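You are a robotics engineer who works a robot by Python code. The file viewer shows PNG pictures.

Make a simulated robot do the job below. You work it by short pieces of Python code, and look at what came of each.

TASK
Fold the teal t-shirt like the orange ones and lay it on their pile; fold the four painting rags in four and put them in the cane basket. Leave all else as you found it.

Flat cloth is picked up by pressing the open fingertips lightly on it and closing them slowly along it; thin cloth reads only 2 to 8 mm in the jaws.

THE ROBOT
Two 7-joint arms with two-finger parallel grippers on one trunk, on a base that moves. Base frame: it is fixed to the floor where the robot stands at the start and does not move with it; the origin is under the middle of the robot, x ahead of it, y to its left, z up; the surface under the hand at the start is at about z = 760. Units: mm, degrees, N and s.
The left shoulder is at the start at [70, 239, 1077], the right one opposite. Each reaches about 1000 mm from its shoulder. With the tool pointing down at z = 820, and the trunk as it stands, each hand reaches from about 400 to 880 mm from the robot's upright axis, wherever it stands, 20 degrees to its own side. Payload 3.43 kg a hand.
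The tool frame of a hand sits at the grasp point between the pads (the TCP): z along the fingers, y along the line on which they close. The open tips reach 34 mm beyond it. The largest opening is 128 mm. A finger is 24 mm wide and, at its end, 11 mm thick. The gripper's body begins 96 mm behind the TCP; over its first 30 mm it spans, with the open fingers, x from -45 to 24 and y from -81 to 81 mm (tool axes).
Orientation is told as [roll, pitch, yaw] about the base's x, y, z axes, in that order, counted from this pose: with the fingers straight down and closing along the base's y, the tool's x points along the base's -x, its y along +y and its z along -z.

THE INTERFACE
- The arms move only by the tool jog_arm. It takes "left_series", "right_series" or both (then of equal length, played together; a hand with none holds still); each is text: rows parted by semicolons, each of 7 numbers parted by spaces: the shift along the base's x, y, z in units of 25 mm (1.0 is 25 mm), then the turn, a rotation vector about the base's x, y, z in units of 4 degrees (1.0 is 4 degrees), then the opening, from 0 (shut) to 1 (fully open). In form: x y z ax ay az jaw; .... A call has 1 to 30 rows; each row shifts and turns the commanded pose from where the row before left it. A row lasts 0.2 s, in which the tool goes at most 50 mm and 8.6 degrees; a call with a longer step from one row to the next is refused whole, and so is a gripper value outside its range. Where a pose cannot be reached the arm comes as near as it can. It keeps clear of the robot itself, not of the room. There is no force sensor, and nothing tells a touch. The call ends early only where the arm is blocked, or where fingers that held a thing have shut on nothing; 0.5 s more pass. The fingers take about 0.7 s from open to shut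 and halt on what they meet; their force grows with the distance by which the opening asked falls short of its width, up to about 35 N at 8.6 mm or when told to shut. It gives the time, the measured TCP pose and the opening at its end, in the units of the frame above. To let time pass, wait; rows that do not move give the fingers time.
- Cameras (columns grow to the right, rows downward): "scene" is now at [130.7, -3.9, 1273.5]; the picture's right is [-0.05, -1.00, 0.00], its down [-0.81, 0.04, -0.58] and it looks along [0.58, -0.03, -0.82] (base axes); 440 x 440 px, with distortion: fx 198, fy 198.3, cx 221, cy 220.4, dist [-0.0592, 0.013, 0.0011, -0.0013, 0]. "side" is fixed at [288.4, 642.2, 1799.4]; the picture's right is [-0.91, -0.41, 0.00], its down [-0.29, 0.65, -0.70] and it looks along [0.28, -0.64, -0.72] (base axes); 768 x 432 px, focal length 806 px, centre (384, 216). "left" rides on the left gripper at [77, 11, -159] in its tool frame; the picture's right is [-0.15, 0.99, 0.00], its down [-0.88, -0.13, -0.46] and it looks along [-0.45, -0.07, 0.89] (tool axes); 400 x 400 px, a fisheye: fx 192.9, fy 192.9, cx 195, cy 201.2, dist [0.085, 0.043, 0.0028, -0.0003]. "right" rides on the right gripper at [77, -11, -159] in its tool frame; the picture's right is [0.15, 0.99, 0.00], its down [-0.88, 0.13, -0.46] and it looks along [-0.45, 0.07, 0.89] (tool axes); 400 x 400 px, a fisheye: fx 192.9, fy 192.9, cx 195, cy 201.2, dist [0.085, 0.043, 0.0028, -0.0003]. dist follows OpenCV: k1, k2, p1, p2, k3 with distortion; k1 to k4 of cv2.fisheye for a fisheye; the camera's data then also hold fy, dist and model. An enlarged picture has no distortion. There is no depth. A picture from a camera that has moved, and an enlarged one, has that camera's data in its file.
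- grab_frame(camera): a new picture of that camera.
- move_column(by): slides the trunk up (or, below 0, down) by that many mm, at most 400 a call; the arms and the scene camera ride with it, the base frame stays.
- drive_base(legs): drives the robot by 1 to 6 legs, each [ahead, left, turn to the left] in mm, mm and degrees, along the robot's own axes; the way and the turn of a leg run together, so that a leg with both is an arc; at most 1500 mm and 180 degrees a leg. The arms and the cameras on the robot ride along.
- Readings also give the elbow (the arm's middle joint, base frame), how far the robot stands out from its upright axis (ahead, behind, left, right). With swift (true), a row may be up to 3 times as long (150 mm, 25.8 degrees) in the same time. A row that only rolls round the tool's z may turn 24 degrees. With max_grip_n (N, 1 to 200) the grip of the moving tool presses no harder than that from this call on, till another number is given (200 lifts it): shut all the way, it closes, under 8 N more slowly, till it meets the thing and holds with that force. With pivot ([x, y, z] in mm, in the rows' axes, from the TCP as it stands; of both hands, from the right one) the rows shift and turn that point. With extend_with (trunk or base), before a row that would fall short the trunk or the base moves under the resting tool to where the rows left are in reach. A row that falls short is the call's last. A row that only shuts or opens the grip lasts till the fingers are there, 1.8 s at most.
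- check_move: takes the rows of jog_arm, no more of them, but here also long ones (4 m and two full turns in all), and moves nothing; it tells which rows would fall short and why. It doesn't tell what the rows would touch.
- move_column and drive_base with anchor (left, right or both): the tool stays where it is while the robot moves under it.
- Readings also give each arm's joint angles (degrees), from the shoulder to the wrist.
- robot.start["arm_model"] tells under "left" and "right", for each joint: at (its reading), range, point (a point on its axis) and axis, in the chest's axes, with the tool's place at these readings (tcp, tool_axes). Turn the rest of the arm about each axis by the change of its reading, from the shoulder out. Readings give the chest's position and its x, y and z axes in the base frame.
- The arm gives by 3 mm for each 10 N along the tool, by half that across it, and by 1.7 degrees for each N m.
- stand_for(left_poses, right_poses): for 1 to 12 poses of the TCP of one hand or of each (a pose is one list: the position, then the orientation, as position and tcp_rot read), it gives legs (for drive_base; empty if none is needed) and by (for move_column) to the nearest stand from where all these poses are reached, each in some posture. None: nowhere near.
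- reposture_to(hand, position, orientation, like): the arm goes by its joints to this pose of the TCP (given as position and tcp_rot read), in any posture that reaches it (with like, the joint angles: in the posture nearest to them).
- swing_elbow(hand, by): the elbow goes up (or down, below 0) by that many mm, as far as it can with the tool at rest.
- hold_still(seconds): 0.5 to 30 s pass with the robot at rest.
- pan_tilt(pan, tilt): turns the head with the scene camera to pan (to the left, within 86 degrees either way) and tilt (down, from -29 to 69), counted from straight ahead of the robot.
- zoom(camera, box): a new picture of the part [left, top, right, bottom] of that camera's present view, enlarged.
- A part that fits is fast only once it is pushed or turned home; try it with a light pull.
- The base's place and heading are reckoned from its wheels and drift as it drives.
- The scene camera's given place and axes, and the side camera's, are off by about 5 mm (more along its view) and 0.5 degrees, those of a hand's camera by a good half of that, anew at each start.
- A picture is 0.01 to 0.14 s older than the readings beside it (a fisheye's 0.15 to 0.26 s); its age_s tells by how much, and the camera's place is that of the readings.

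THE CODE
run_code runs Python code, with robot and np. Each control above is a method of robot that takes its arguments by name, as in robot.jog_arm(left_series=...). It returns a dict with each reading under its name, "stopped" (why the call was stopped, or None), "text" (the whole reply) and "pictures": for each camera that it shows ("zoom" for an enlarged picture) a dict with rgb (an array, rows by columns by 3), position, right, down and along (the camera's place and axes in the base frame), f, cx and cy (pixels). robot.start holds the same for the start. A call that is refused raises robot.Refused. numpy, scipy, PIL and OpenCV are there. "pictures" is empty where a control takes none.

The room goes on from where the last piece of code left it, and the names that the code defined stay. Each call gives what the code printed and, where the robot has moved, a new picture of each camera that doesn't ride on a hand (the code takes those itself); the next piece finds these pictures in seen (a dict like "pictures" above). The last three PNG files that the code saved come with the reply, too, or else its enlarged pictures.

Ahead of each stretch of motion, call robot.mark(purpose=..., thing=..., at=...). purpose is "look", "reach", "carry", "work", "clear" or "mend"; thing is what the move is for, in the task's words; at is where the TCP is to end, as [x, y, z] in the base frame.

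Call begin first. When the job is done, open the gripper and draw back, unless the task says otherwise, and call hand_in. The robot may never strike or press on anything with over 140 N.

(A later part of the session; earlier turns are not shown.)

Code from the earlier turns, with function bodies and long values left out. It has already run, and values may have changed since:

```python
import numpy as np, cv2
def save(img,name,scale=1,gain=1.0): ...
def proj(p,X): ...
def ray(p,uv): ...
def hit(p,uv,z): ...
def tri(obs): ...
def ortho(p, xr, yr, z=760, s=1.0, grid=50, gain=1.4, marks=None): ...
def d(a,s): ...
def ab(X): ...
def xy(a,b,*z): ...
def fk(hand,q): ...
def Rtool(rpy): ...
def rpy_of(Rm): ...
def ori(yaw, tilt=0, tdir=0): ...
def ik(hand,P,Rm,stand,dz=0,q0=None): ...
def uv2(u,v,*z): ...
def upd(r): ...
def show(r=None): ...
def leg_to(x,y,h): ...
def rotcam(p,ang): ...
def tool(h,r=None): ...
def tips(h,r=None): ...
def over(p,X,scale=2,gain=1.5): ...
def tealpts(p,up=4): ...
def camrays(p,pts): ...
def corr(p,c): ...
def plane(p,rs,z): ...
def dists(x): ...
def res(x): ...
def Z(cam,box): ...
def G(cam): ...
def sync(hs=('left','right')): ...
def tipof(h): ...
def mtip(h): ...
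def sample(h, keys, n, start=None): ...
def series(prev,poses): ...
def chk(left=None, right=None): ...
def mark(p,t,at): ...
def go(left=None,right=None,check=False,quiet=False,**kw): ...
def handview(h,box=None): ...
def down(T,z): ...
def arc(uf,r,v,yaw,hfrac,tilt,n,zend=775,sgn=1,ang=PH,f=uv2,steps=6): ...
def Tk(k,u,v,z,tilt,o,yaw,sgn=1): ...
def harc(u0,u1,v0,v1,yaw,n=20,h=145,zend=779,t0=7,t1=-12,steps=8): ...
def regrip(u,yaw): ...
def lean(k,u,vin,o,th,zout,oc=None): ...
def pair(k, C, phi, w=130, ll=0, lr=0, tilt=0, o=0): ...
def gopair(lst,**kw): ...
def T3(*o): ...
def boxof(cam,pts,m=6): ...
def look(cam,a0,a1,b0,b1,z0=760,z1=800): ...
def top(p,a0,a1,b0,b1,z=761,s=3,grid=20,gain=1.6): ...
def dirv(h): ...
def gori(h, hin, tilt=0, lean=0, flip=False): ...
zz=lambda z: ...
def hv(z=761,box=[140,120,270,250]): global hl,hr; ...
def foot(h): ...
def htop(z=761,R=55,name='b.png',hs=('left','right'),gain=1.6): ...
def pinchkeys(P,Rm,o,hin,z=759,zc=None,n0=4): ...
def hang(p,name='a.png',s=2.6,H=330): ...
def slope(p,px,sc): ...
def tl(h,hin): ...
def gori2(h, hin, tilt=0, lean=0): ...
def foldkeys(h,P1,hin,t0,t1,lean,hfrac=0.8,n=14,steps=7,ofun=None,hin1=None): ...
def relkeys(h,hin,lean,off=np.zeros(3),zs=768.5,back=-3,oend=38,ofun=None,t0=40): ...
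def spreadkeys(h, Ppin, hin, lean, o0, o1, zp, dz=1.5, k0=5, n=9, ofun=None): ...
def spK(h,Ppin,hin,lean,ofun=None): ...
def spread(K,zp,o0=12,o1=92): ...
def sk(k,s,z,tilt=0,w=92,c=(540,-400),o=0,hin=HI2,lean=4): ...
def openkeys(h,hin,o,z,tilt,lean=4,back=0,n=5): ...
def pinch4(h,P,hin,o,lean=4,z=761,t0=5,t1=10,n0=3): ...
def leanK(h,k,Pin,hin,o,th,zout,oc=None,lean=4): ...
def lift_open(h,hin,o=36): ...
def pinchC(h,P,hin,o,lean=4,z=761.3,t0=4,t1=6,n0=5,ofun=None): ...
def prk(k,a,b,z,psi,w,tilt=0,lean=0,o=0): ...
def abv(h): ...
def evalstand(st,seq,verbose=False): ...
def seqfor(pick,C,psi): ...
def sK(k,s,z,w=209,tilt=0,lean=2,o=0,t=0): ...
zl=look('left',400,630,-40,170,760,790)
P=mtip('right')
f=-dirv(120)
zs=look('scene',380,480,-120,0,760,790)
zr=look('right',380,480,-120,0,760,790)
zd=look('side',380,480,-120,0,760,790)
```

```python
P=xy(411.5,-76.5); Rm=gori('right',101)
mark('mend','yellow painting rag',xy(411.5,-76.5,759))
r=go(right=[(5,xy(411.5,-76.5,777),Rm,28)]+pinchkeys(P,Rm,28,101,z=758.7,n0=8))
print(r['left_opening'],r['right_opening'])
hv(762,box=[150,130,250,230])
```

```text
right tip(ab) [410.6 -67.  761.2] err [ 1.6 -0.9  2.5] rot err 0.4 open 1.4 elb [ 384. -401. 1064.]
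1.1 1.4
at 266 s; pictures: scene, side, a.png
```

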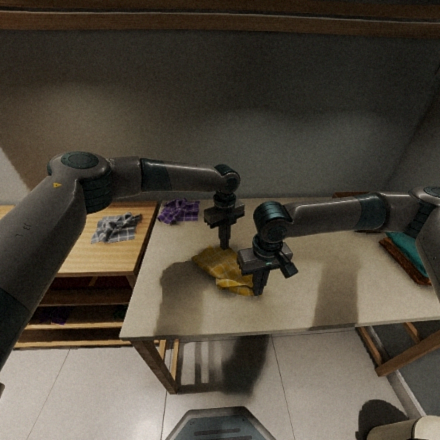

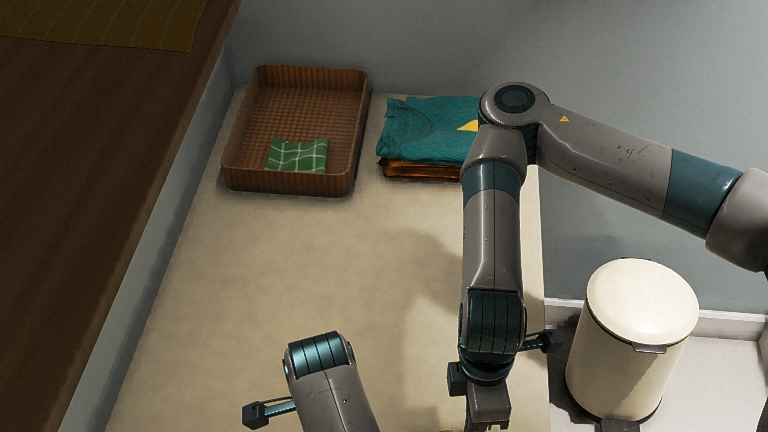

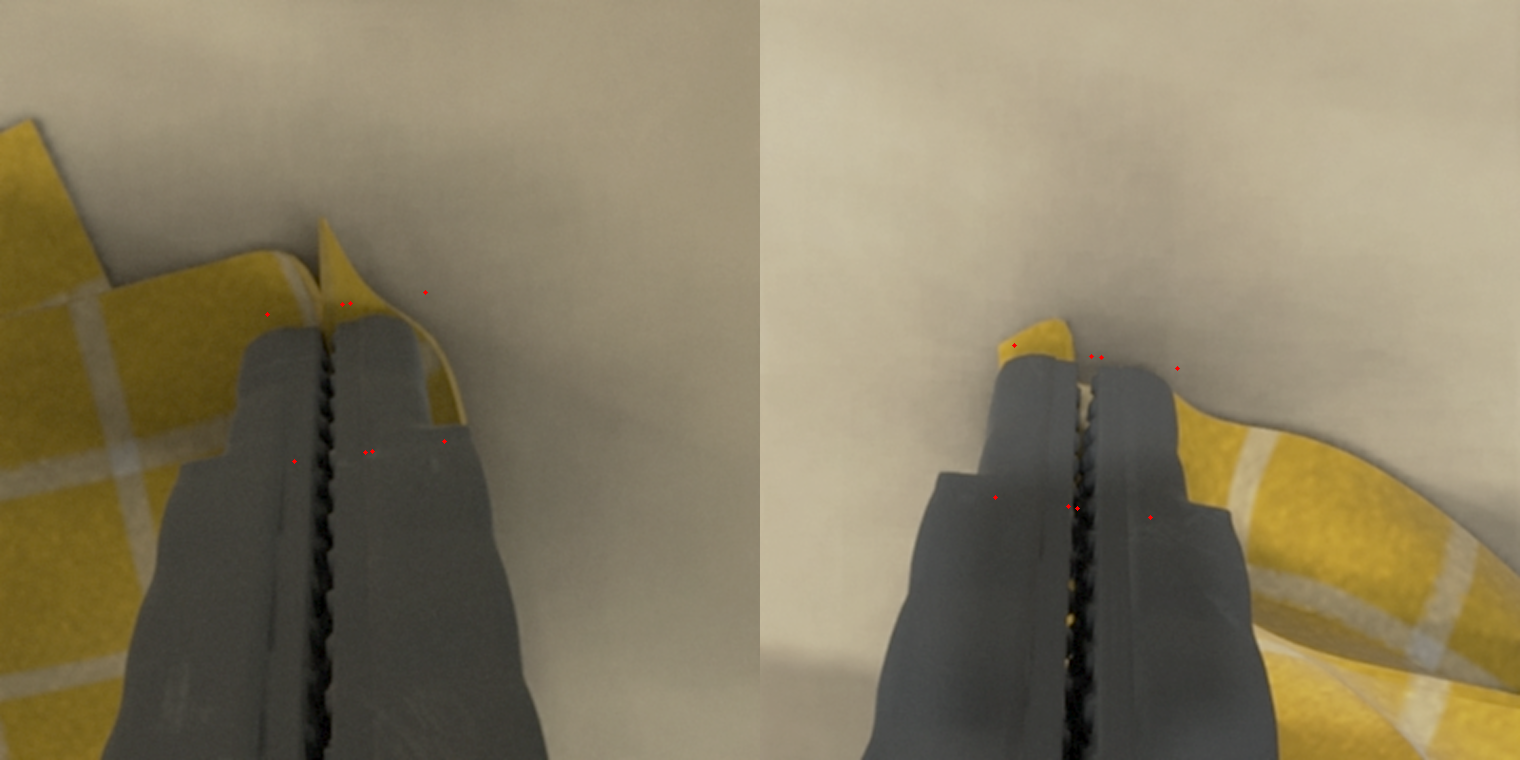

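```python
mark('work','yellow painting rag',xy(545,-55,1022))
gopair([prk(4,500,-15,840,27,208,lean=0), prk(9,515,-15,945,29,216,lean=0), prk(14,545,-55,1024,30,220,lean=0)])
s_=look('scene',380,700,-180,70,760,1050); save(s_['rgb'],'b.png',scale=2,gain=1.7)
hv(900,box=[130,110,270,250])
hang(s_,'c.png')
```

```text
left tip(ab) [ 640.5   -2.9 1023.7] err [ 1.2 -2.7 -0.3] rot err 0.5 open 1.1 elb [ 403.  237. 1236.]
right tip(ab) [ 451.  -109.9 1024.1] err [1.1 0.5 0.1] rot err 0.4 open 1.4 elb [ 343. -421. 1213.]
w 217.64021899866668
at 271 s; pictures: scene, side, b.png, a.png, c.png
```

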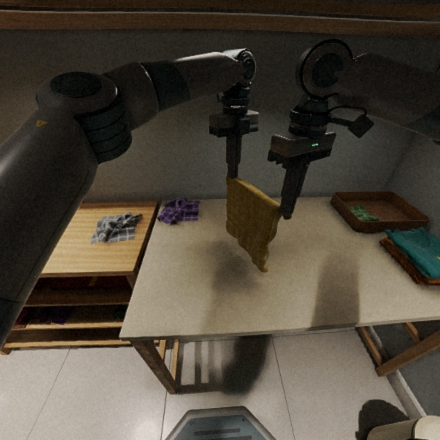

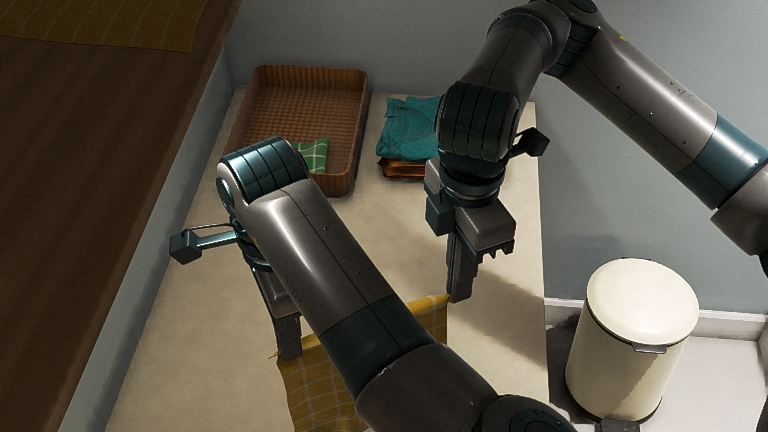

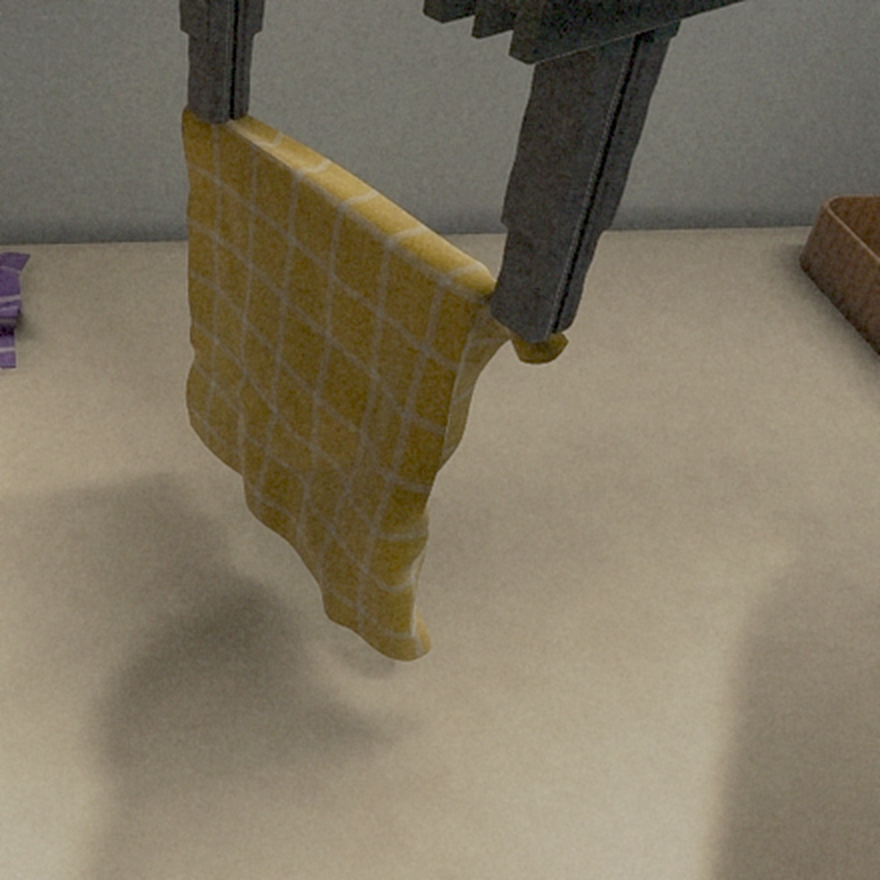

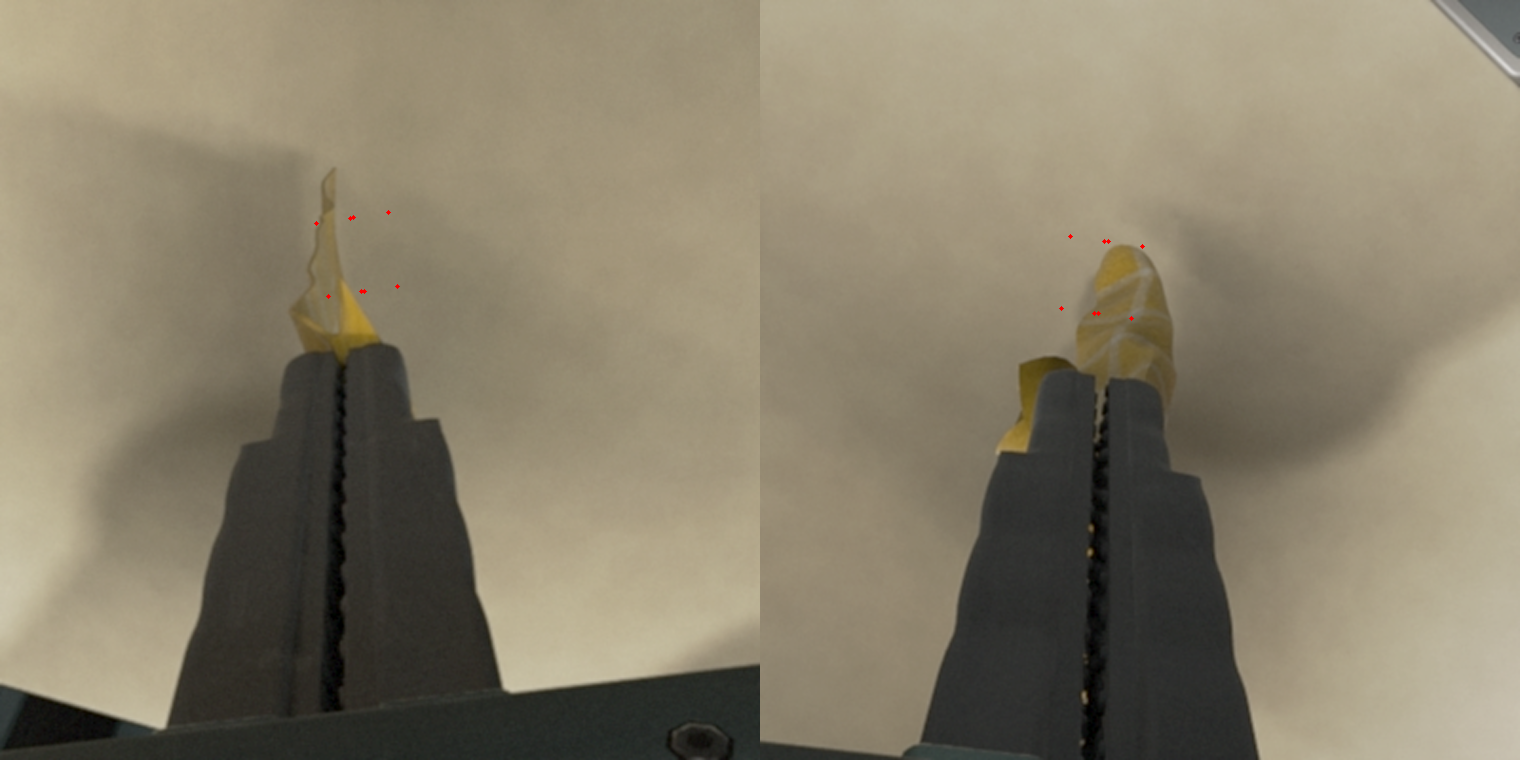

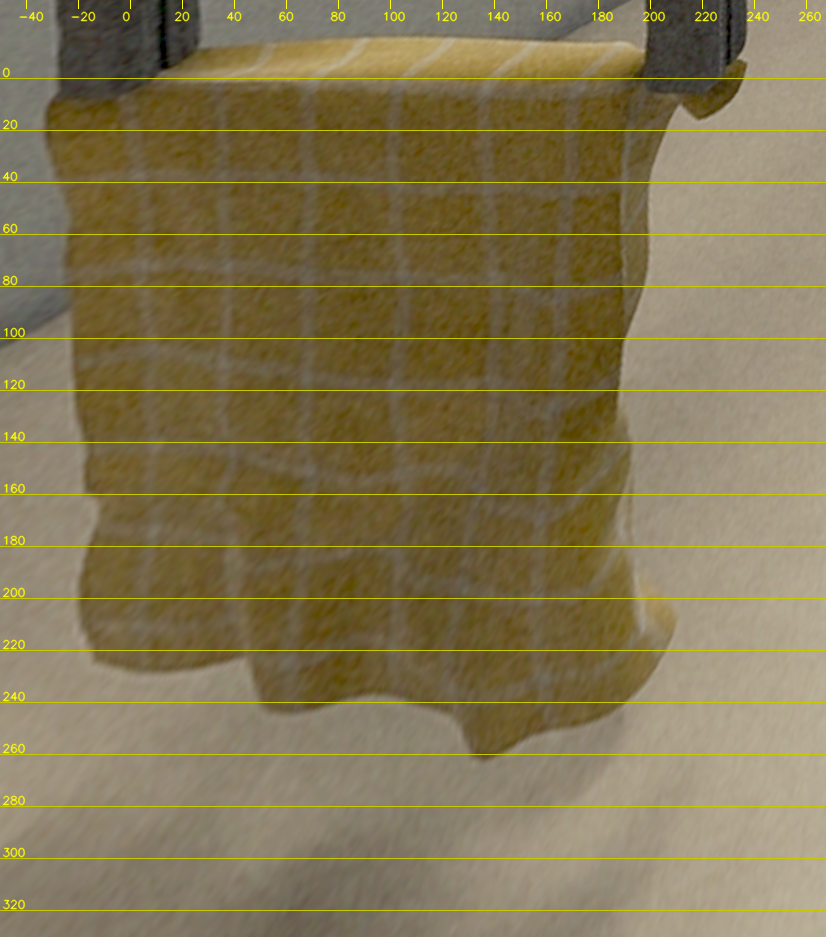

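```python
a_,b_,z_=ab(mtip('right'))
zd=look('side',a_-30,a_+70,b_-30,b_+50,940,1040); save(zd['rgb'],'a.png',scale=1.5,gain=1.9)
zs=look('scene',a_-20,a_+50,b_-20,b_+40,960,1040); save(zs['rgb'],'b.png',scale=2,gain=2.1)
zr=Z('right',[170,140,230,200]); save(zr['rgb'],'c.png',scale=2,gain=1.3)
```

```text
at 274 s; pictures: a.png, b.png, c.png
```

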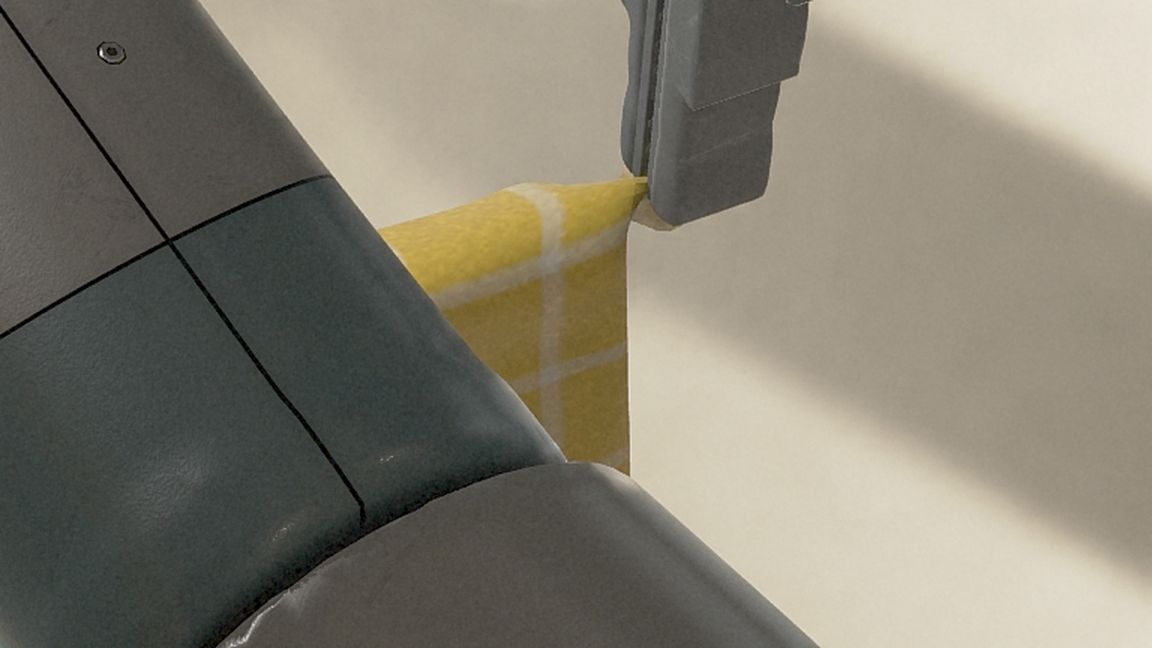

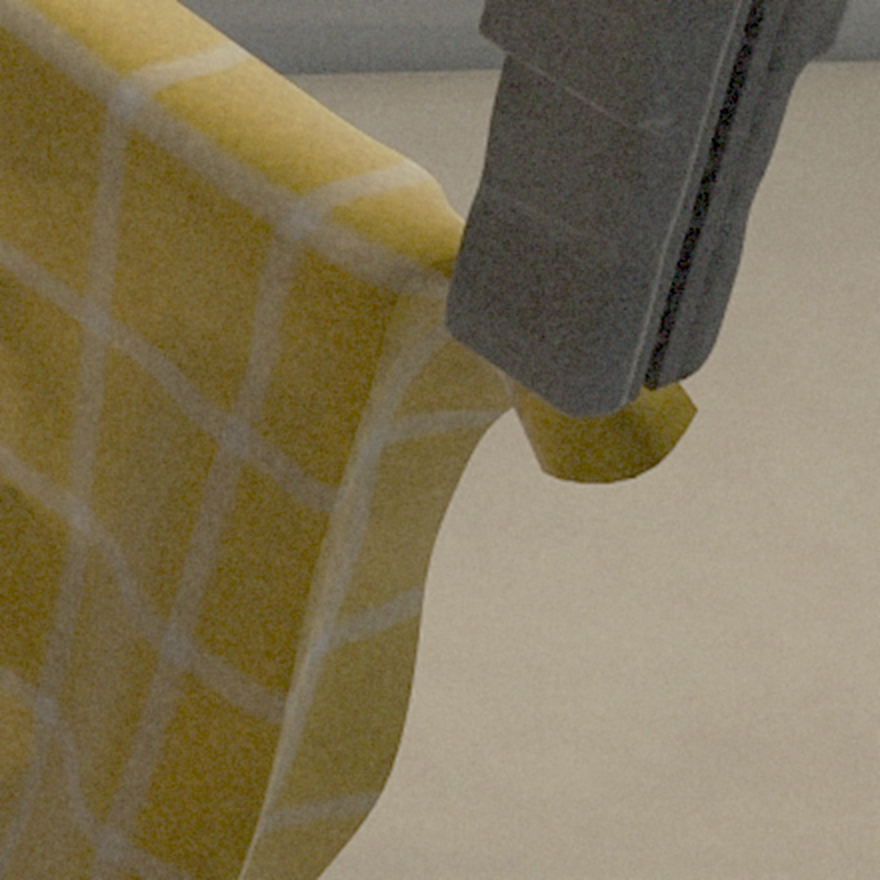

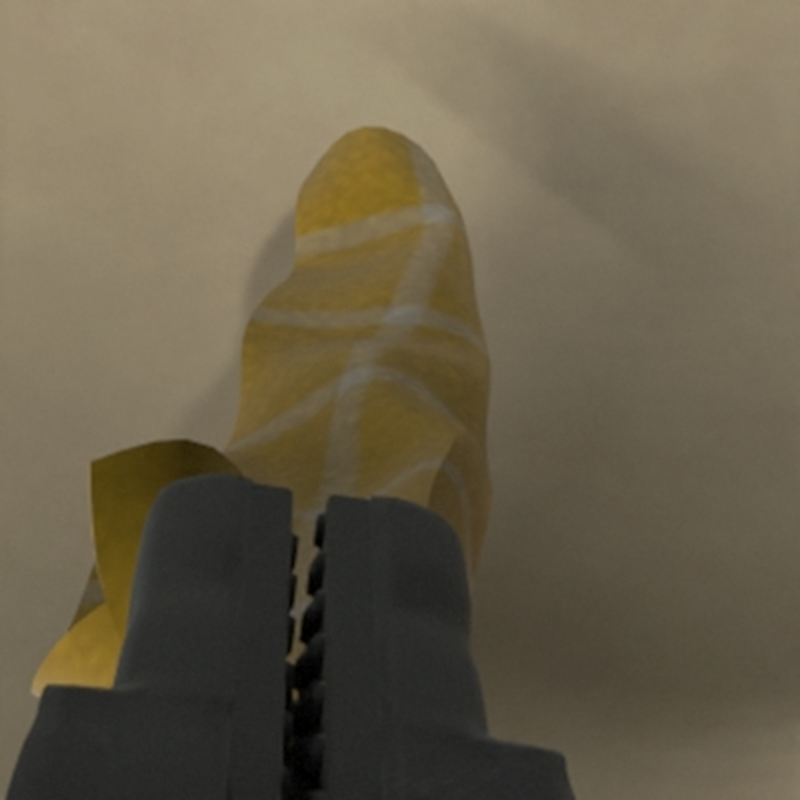

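```python
A=tipof('right'); Gp=A+dirv(30)*13
mark('work','yellow painting rag',Gp-dirv(-20)*11-zz(16))
go(left=[(8,tipof('left')-zz(8),None,0)],right=[(8,Gp-dirv(-22)*11-zz(16),gori('right',68),0)])
s_=look('scene',380,700,-180,70,760,1050); save(s_['rgb'],'b.png',scale=2,gain=1.9)
hv(900,box=[130,110,270,250]); show()
```

```text
left tip(ab) [ 641.1   -3.2 1016.2] err [ 1.8 -2.8  0.2] rot err 0.3 open 1.1 elb [ 405.  239. 1232.]
right tip(ab) [ 452.4  -99.6 1007.8] err [ 1.6  0.3 -0.2] rot err 0.5 open 1.3 elb [ 339. -415. 1231.]
left [609.8, 198.4, 1050.2] [0.1, -0.3, -131.8] open 1.1 q [112.4, -4.5, -98.7, 47.5, 113.6, -97.4, -98.9] elb(ab) [ 405.  239. 1232.]
right [460.9, 47.4, 1041.8] [0.2, 0.2, -3.3] open 1.3 q [116.2, 38.4, -90.9, 112.6, 114.8, -95.9, 97.7] elb(ab) [ 339. -415. 1231.]
base [-73.2, 39.9, 18.9] t 275.9 chest [-68.2, 38.7, 1074.4]
at 276 s; pictures: scene, side, b.png, a.png
```

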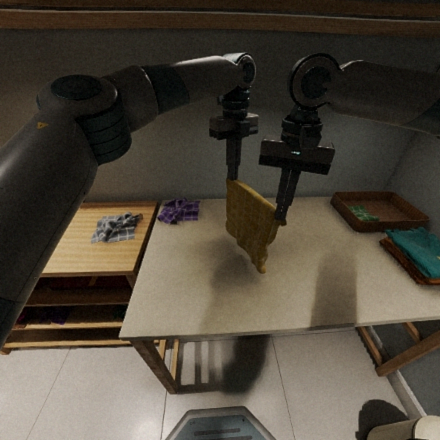

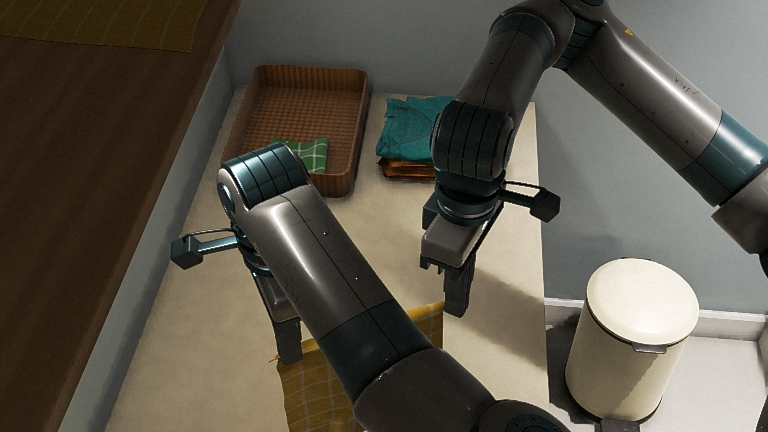

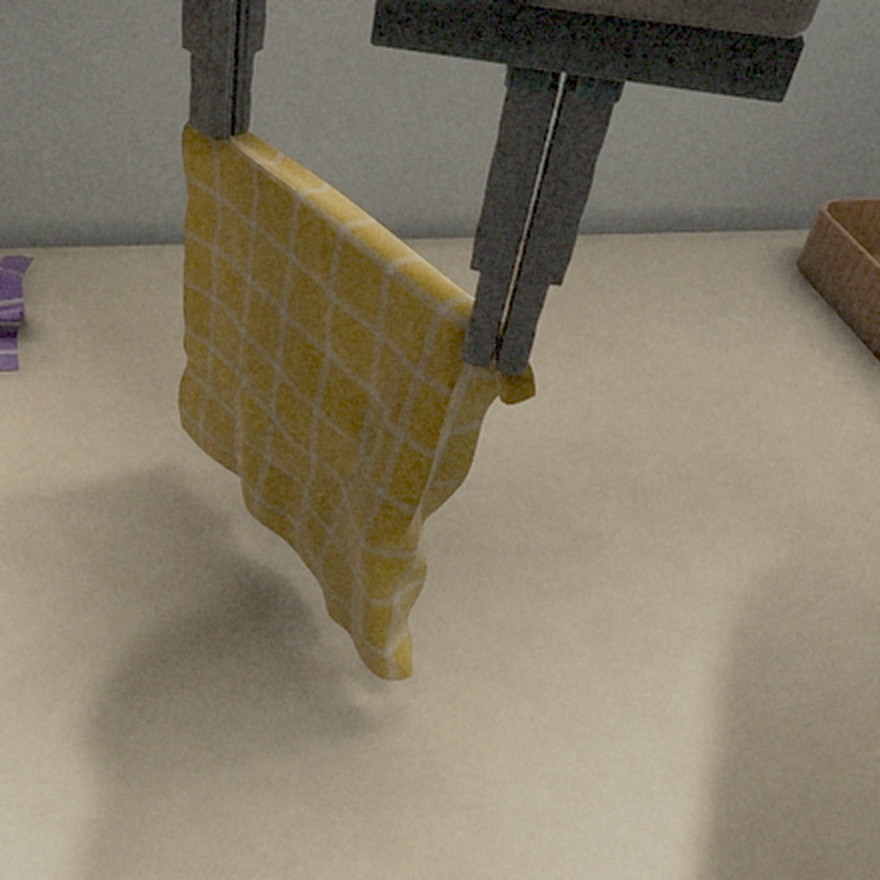

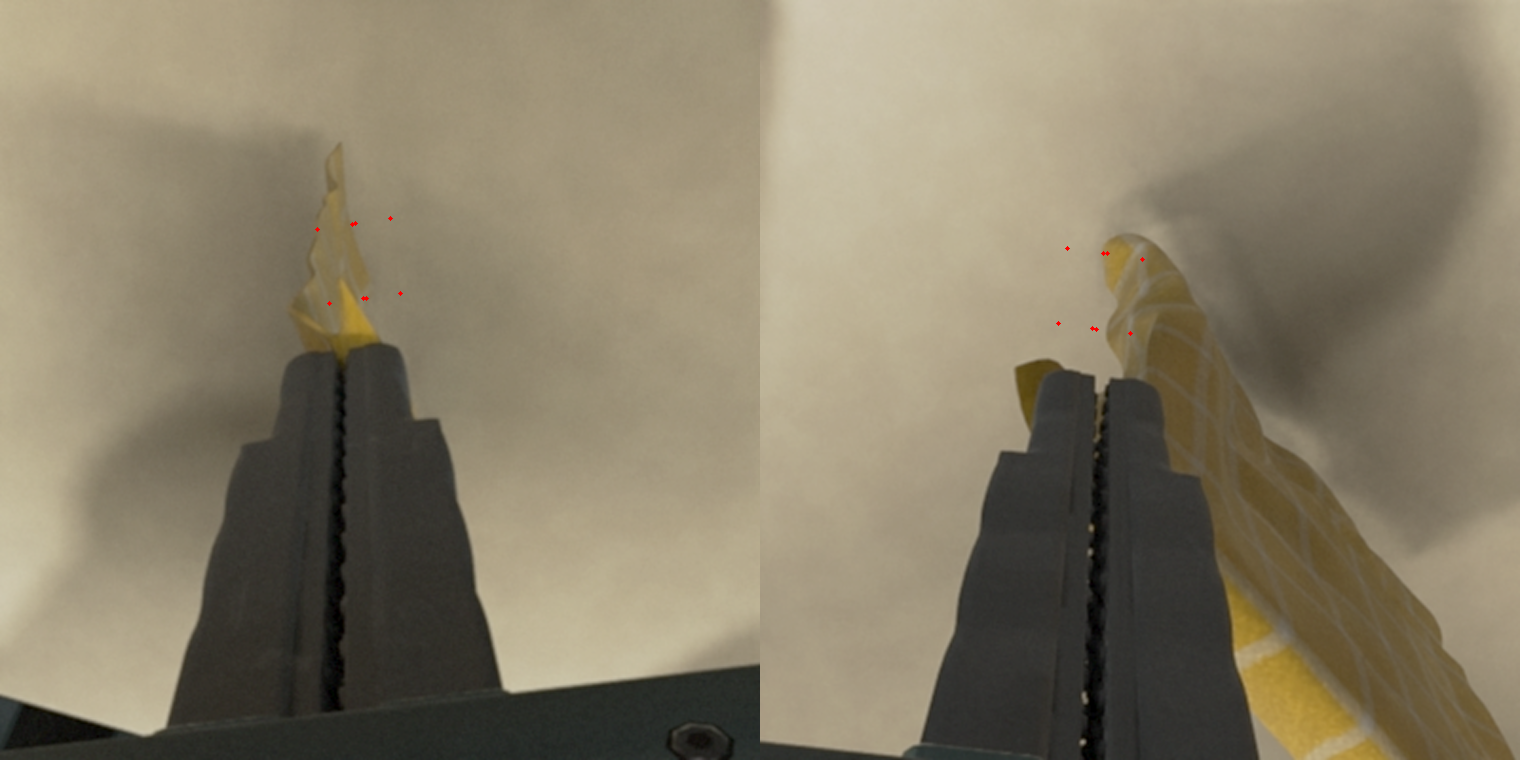

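```python
mark('mend','yellow painting rag',xy(487,-110,768))
n5=abv(95); B=np.array([465,150.])
def lK(k,s,z,w=216,lean=2,o=0,psi=5): 
    c=B-n5*s; return prk(k,c[0],c[1],z,psi,w,lean=lean,o=o)
ks=[prk(5,505,55,1032,16,216,lean=4),lK(10,0,1022,lean=5),lK(13,28,995,lean=5),lK(16,70,958,lean=4),lK(20,140,892,lean=3),lK(24,215,815),lK(28,258,768,lean=0)]
gopair(ks)
s_=look('scene',320,640,-160,160,760,790); save(top(s_,310,650,-170,170,z=762,s=2.6,gain=1.7),'b.png')
hv(762,box=[130,110,270,250])
```

```text
rows 35
Traceback (most recent call last):
  File "code111", line 6, in <module>
    gopair(ks)
    ~~~~~~^^^^
  File "code38", line 9, in gopair
    def gopair(lst,**kw): return go(left=[p[0] for p in lst],right=[p[1] for p in lst],**kw)
                                 ~~^^^^^^^^^^^^^^^^^^^^^^^^^^^^^^^^^^^^^^^^^^^^^^^^^^^^^^^^^
  File "code14", line 12, in go
    if n>30: raise RuntimeError('over 30 rows')
             ^^^^^^^^^^^^^^^^^^^^^^^^^^^^^^^^^^
RuntimeError: over 30 rows
at 276 s; pictures: none, as the robot has not moved
```

```python
ks=[prk(5,505,55,1030,16,216,lean=3),lK(10,0,1022,lean=5),lK(12,28,995,lean=5),lK(14,70,958,lean=4),lK(17,140,892,lean=3),lK(20.5,215,815),lK(23.5,258,768,lean=0)]
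gopair(ks)
s_=look('scene',320,640,-160,160,760,790); save(top(s_,310,650,-170,170,z=762,s=2.6,gain=1.7),'b.png')
hv(762,box=[130,110,270,250])
```

```text
rows 30
left tip(ab) [596.  -99.  767.3] err [ 1.3 -1.1 -0.7] rot err 0.4 open 1.1 elb [ 424.  189. 1096.]
right tip(ab) [ 380.6 -116.   767.9] err [ 0.6  0.6 -0.1] rot err 0.2 open 1.4 elb [ 350. -447. 1106.]
at 283 s; pictures: scene, side, b.png, a.png
```

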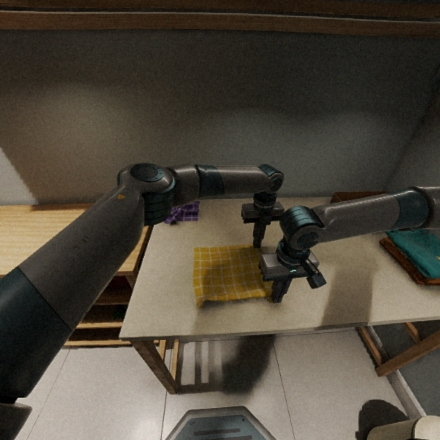

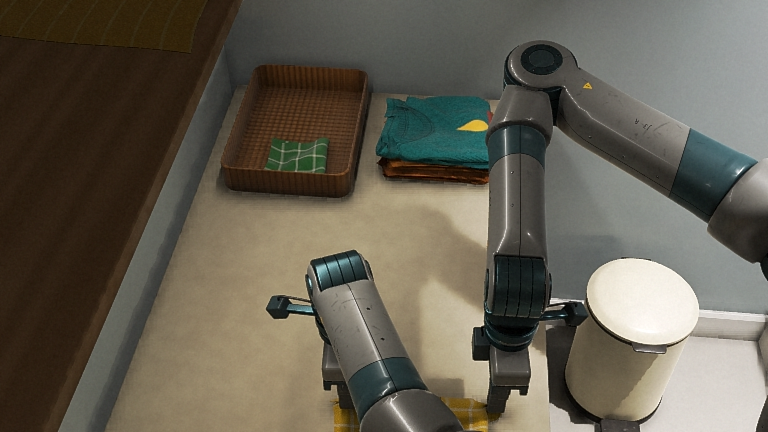

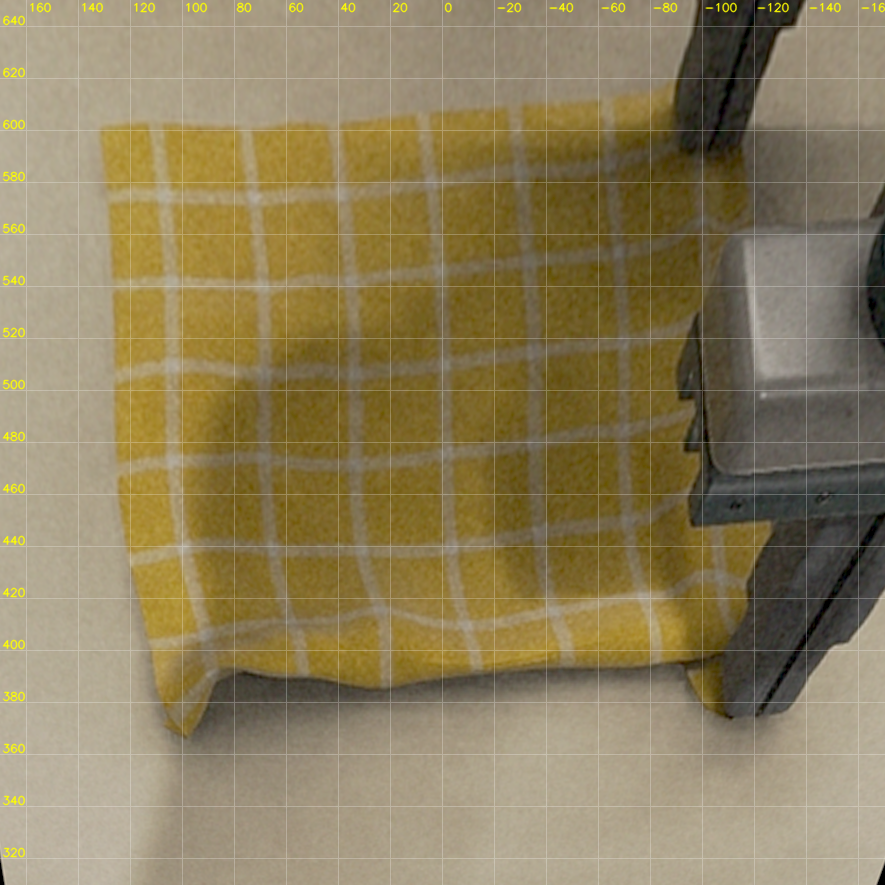

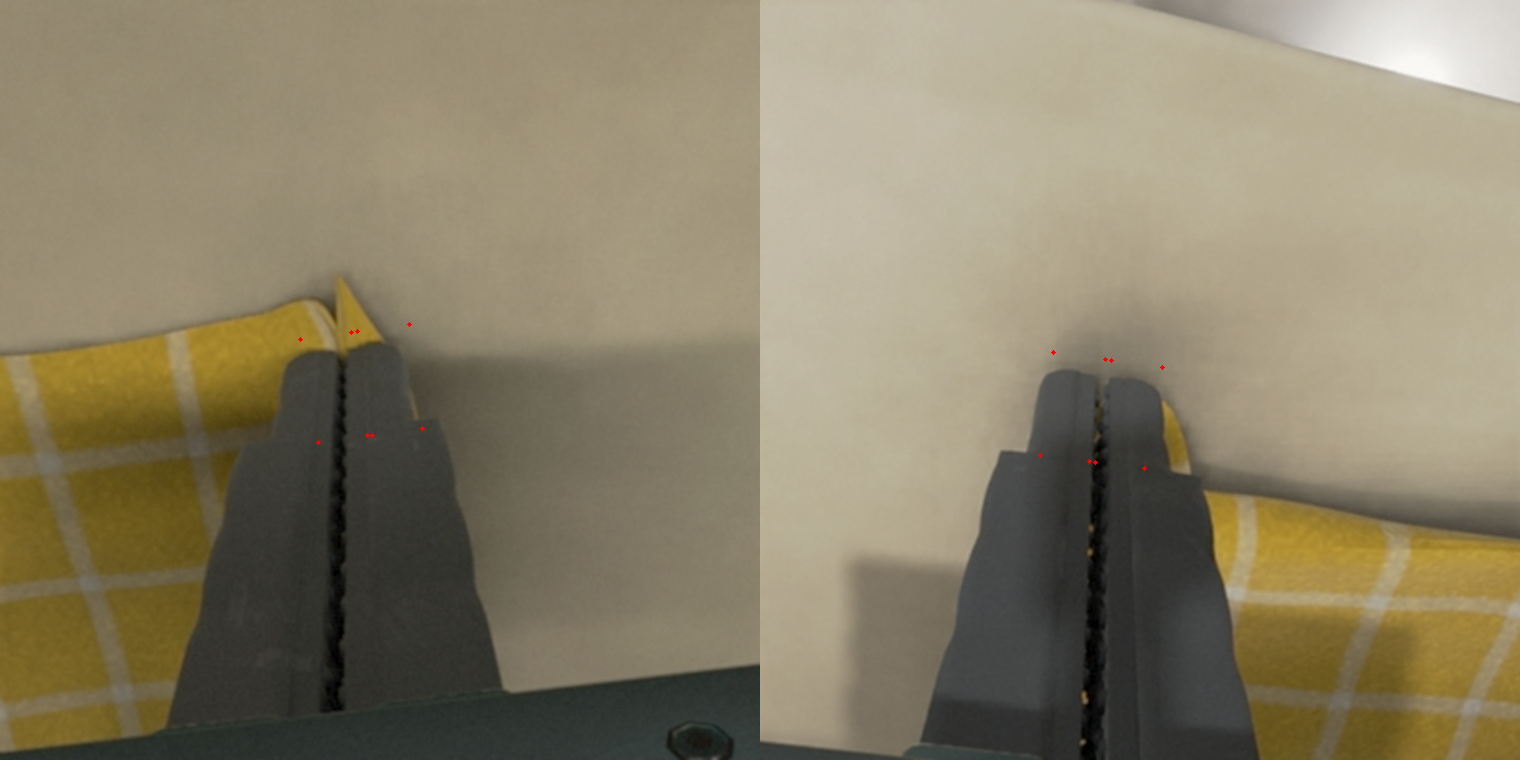

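```python
mark('mend','yellow painting rag',xy(590,5,785))
f=-dirv(95); PL=tipof('left'); PR=tipof('right')
go(left=[(4,PL+f*11+zz(1),None,28),(6,PL+f*15+zz(16),None,28),(13,xy(600,15,820),gori('left',140),28),(20,xy(582.5,120,785),gori('left',183),28)],
   right=[(4,PR+f*11+zz(1),None,28),(6,PR+f*15+zz(16),None,28),(13,xy(470,-150,820),gori('right',140),28),(20,xy(597,-112,785),gori('right',186),28)])
hv(762,box=[130,100,280,250]); htop(762,R=50)
s_=look('scene',320,640,-160,160,760,790); save(top(s_,310,650,-170,170,z=762,s=2.2,gain=1.7),'c.png')
```

```text
rows 21
left tip(ab) [584.2 119.  784.4] err [ 1.9 -0.4 -0.6] rot err 0.2 open 27.1 elb [ 418.  399. 1161.]
right tip(ab) [ 597.  -112.   784.2] err [ 0.   0.  -0.8] rot err 0.2 open 26.4 elb [ 393. -382. 1104.]
at 288 s; pictures: scene, side, a.png, b.png, c.png
```

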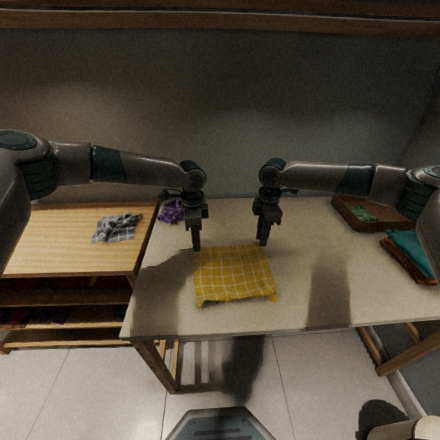

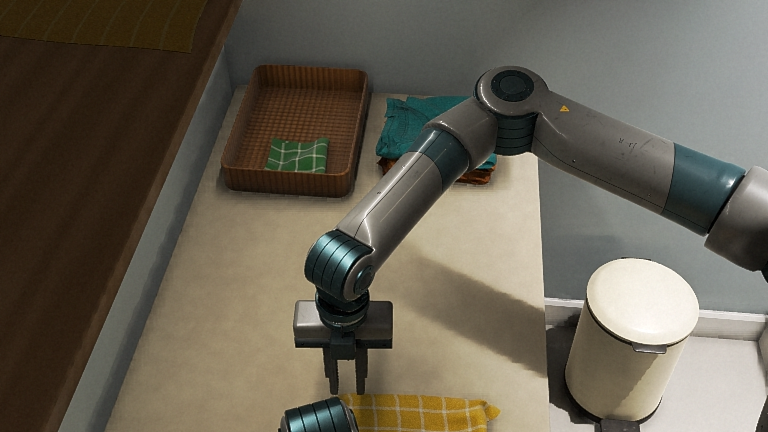

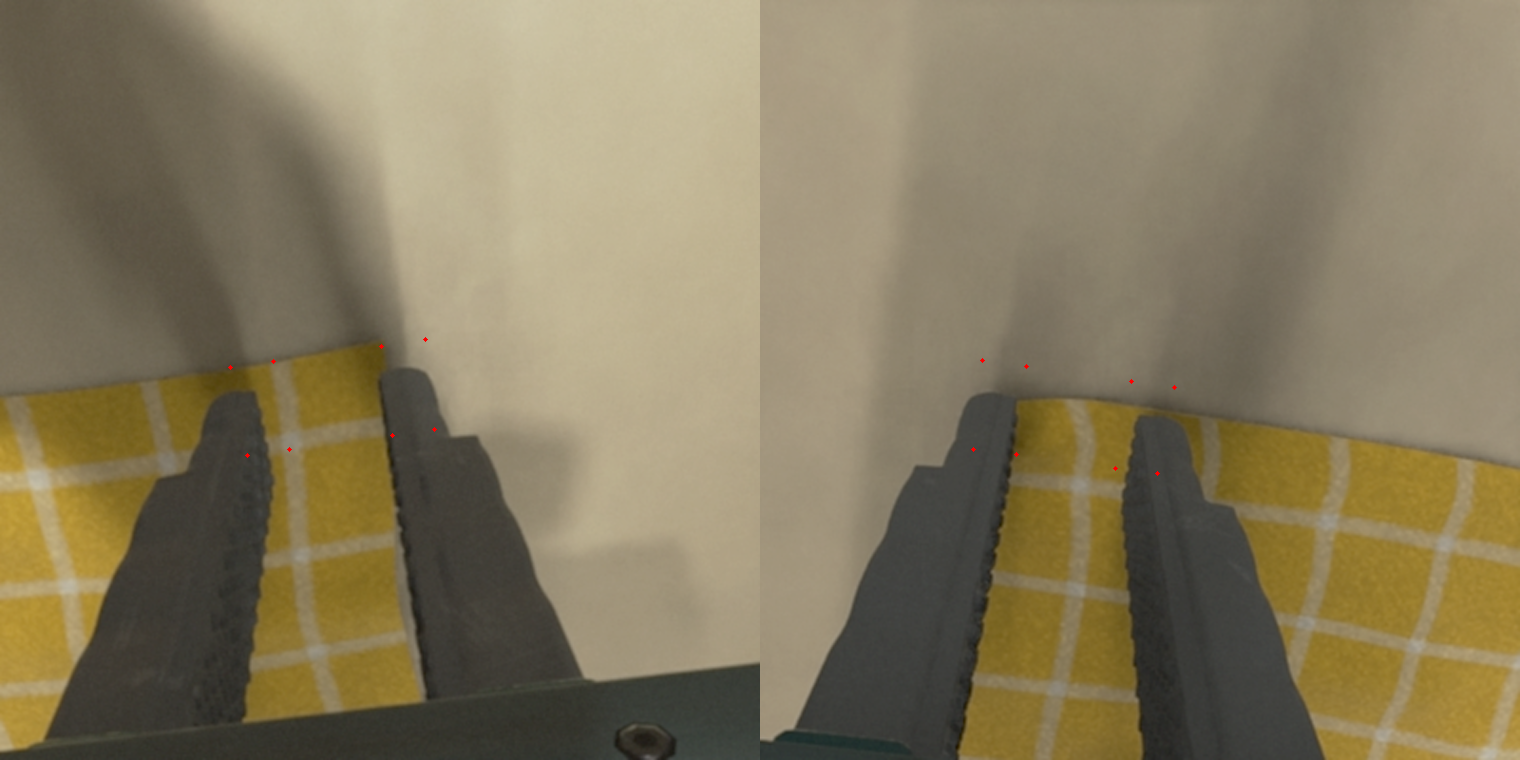

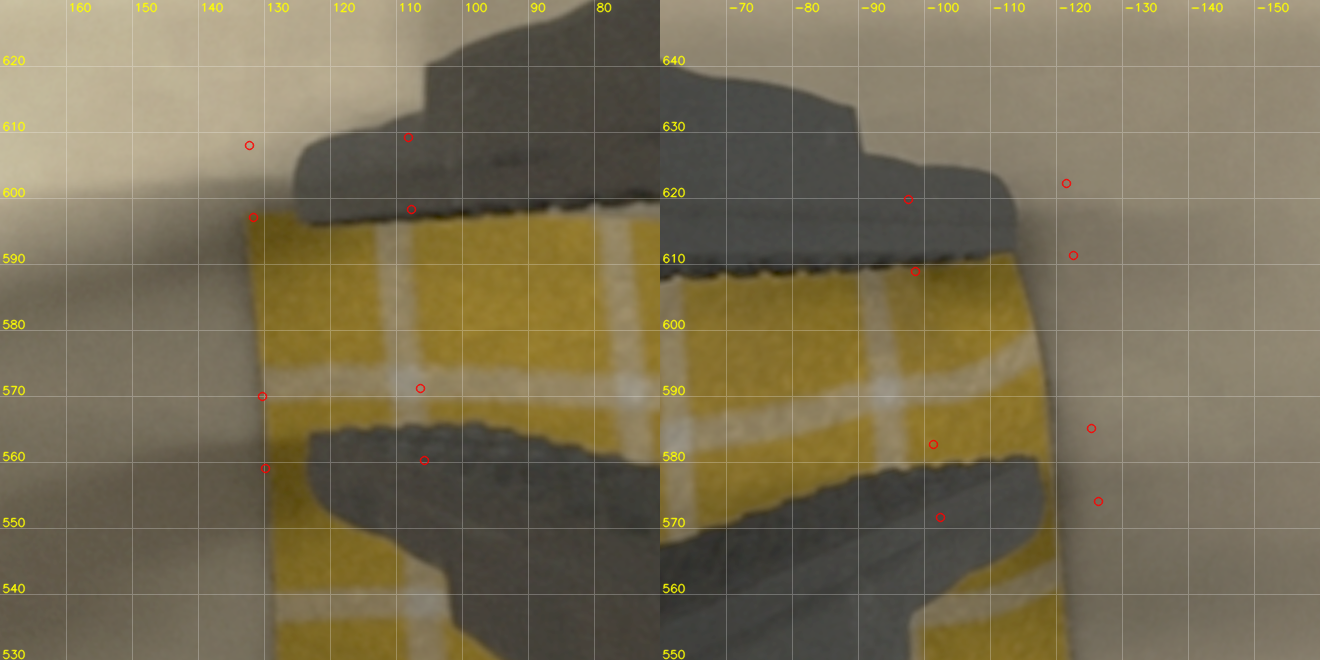

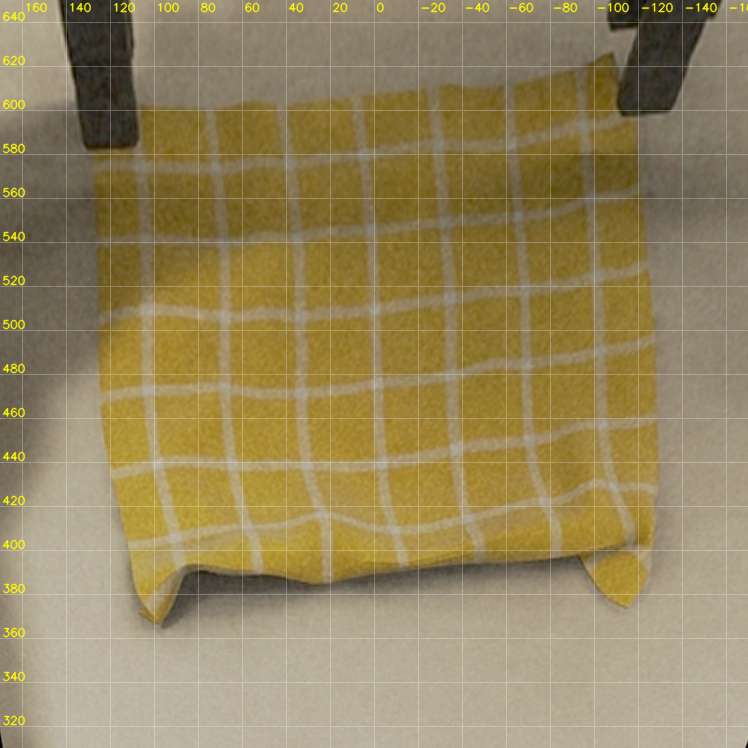

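```python
mark('reach','yellow painting rag',xy(590,8,759))
Rl=gori('left',183); Rr=gori('right',191)
r=go(left=[(2,xy(578.5,121,775),Rl,28)]+pinchkeys(xy(578.5,121),Rl,28,183,z=758.7,n0=5),
     right=[(2,xy(599.5,-105,775),Rr,28)]+pinchkeys(xy(599.5,-105),Rr,28,191,z=758.7,n0=5))
hv(762,box=[150,130,250,230])
```

```text
left tip(ab) [570.8 119.9 761.6] err [3.3 0.5 2.9] rot err 0.3 open 0.0 elb [ 420.  404. 1150.]
right tip(ab) [ 590.8 -106.3  761.1] err [1.7 1.4 2.4] rot err 0.4 open 0.0 elb [ 395. -380. 1092.]
at 296 s; pictures: scene, side, a.png
```

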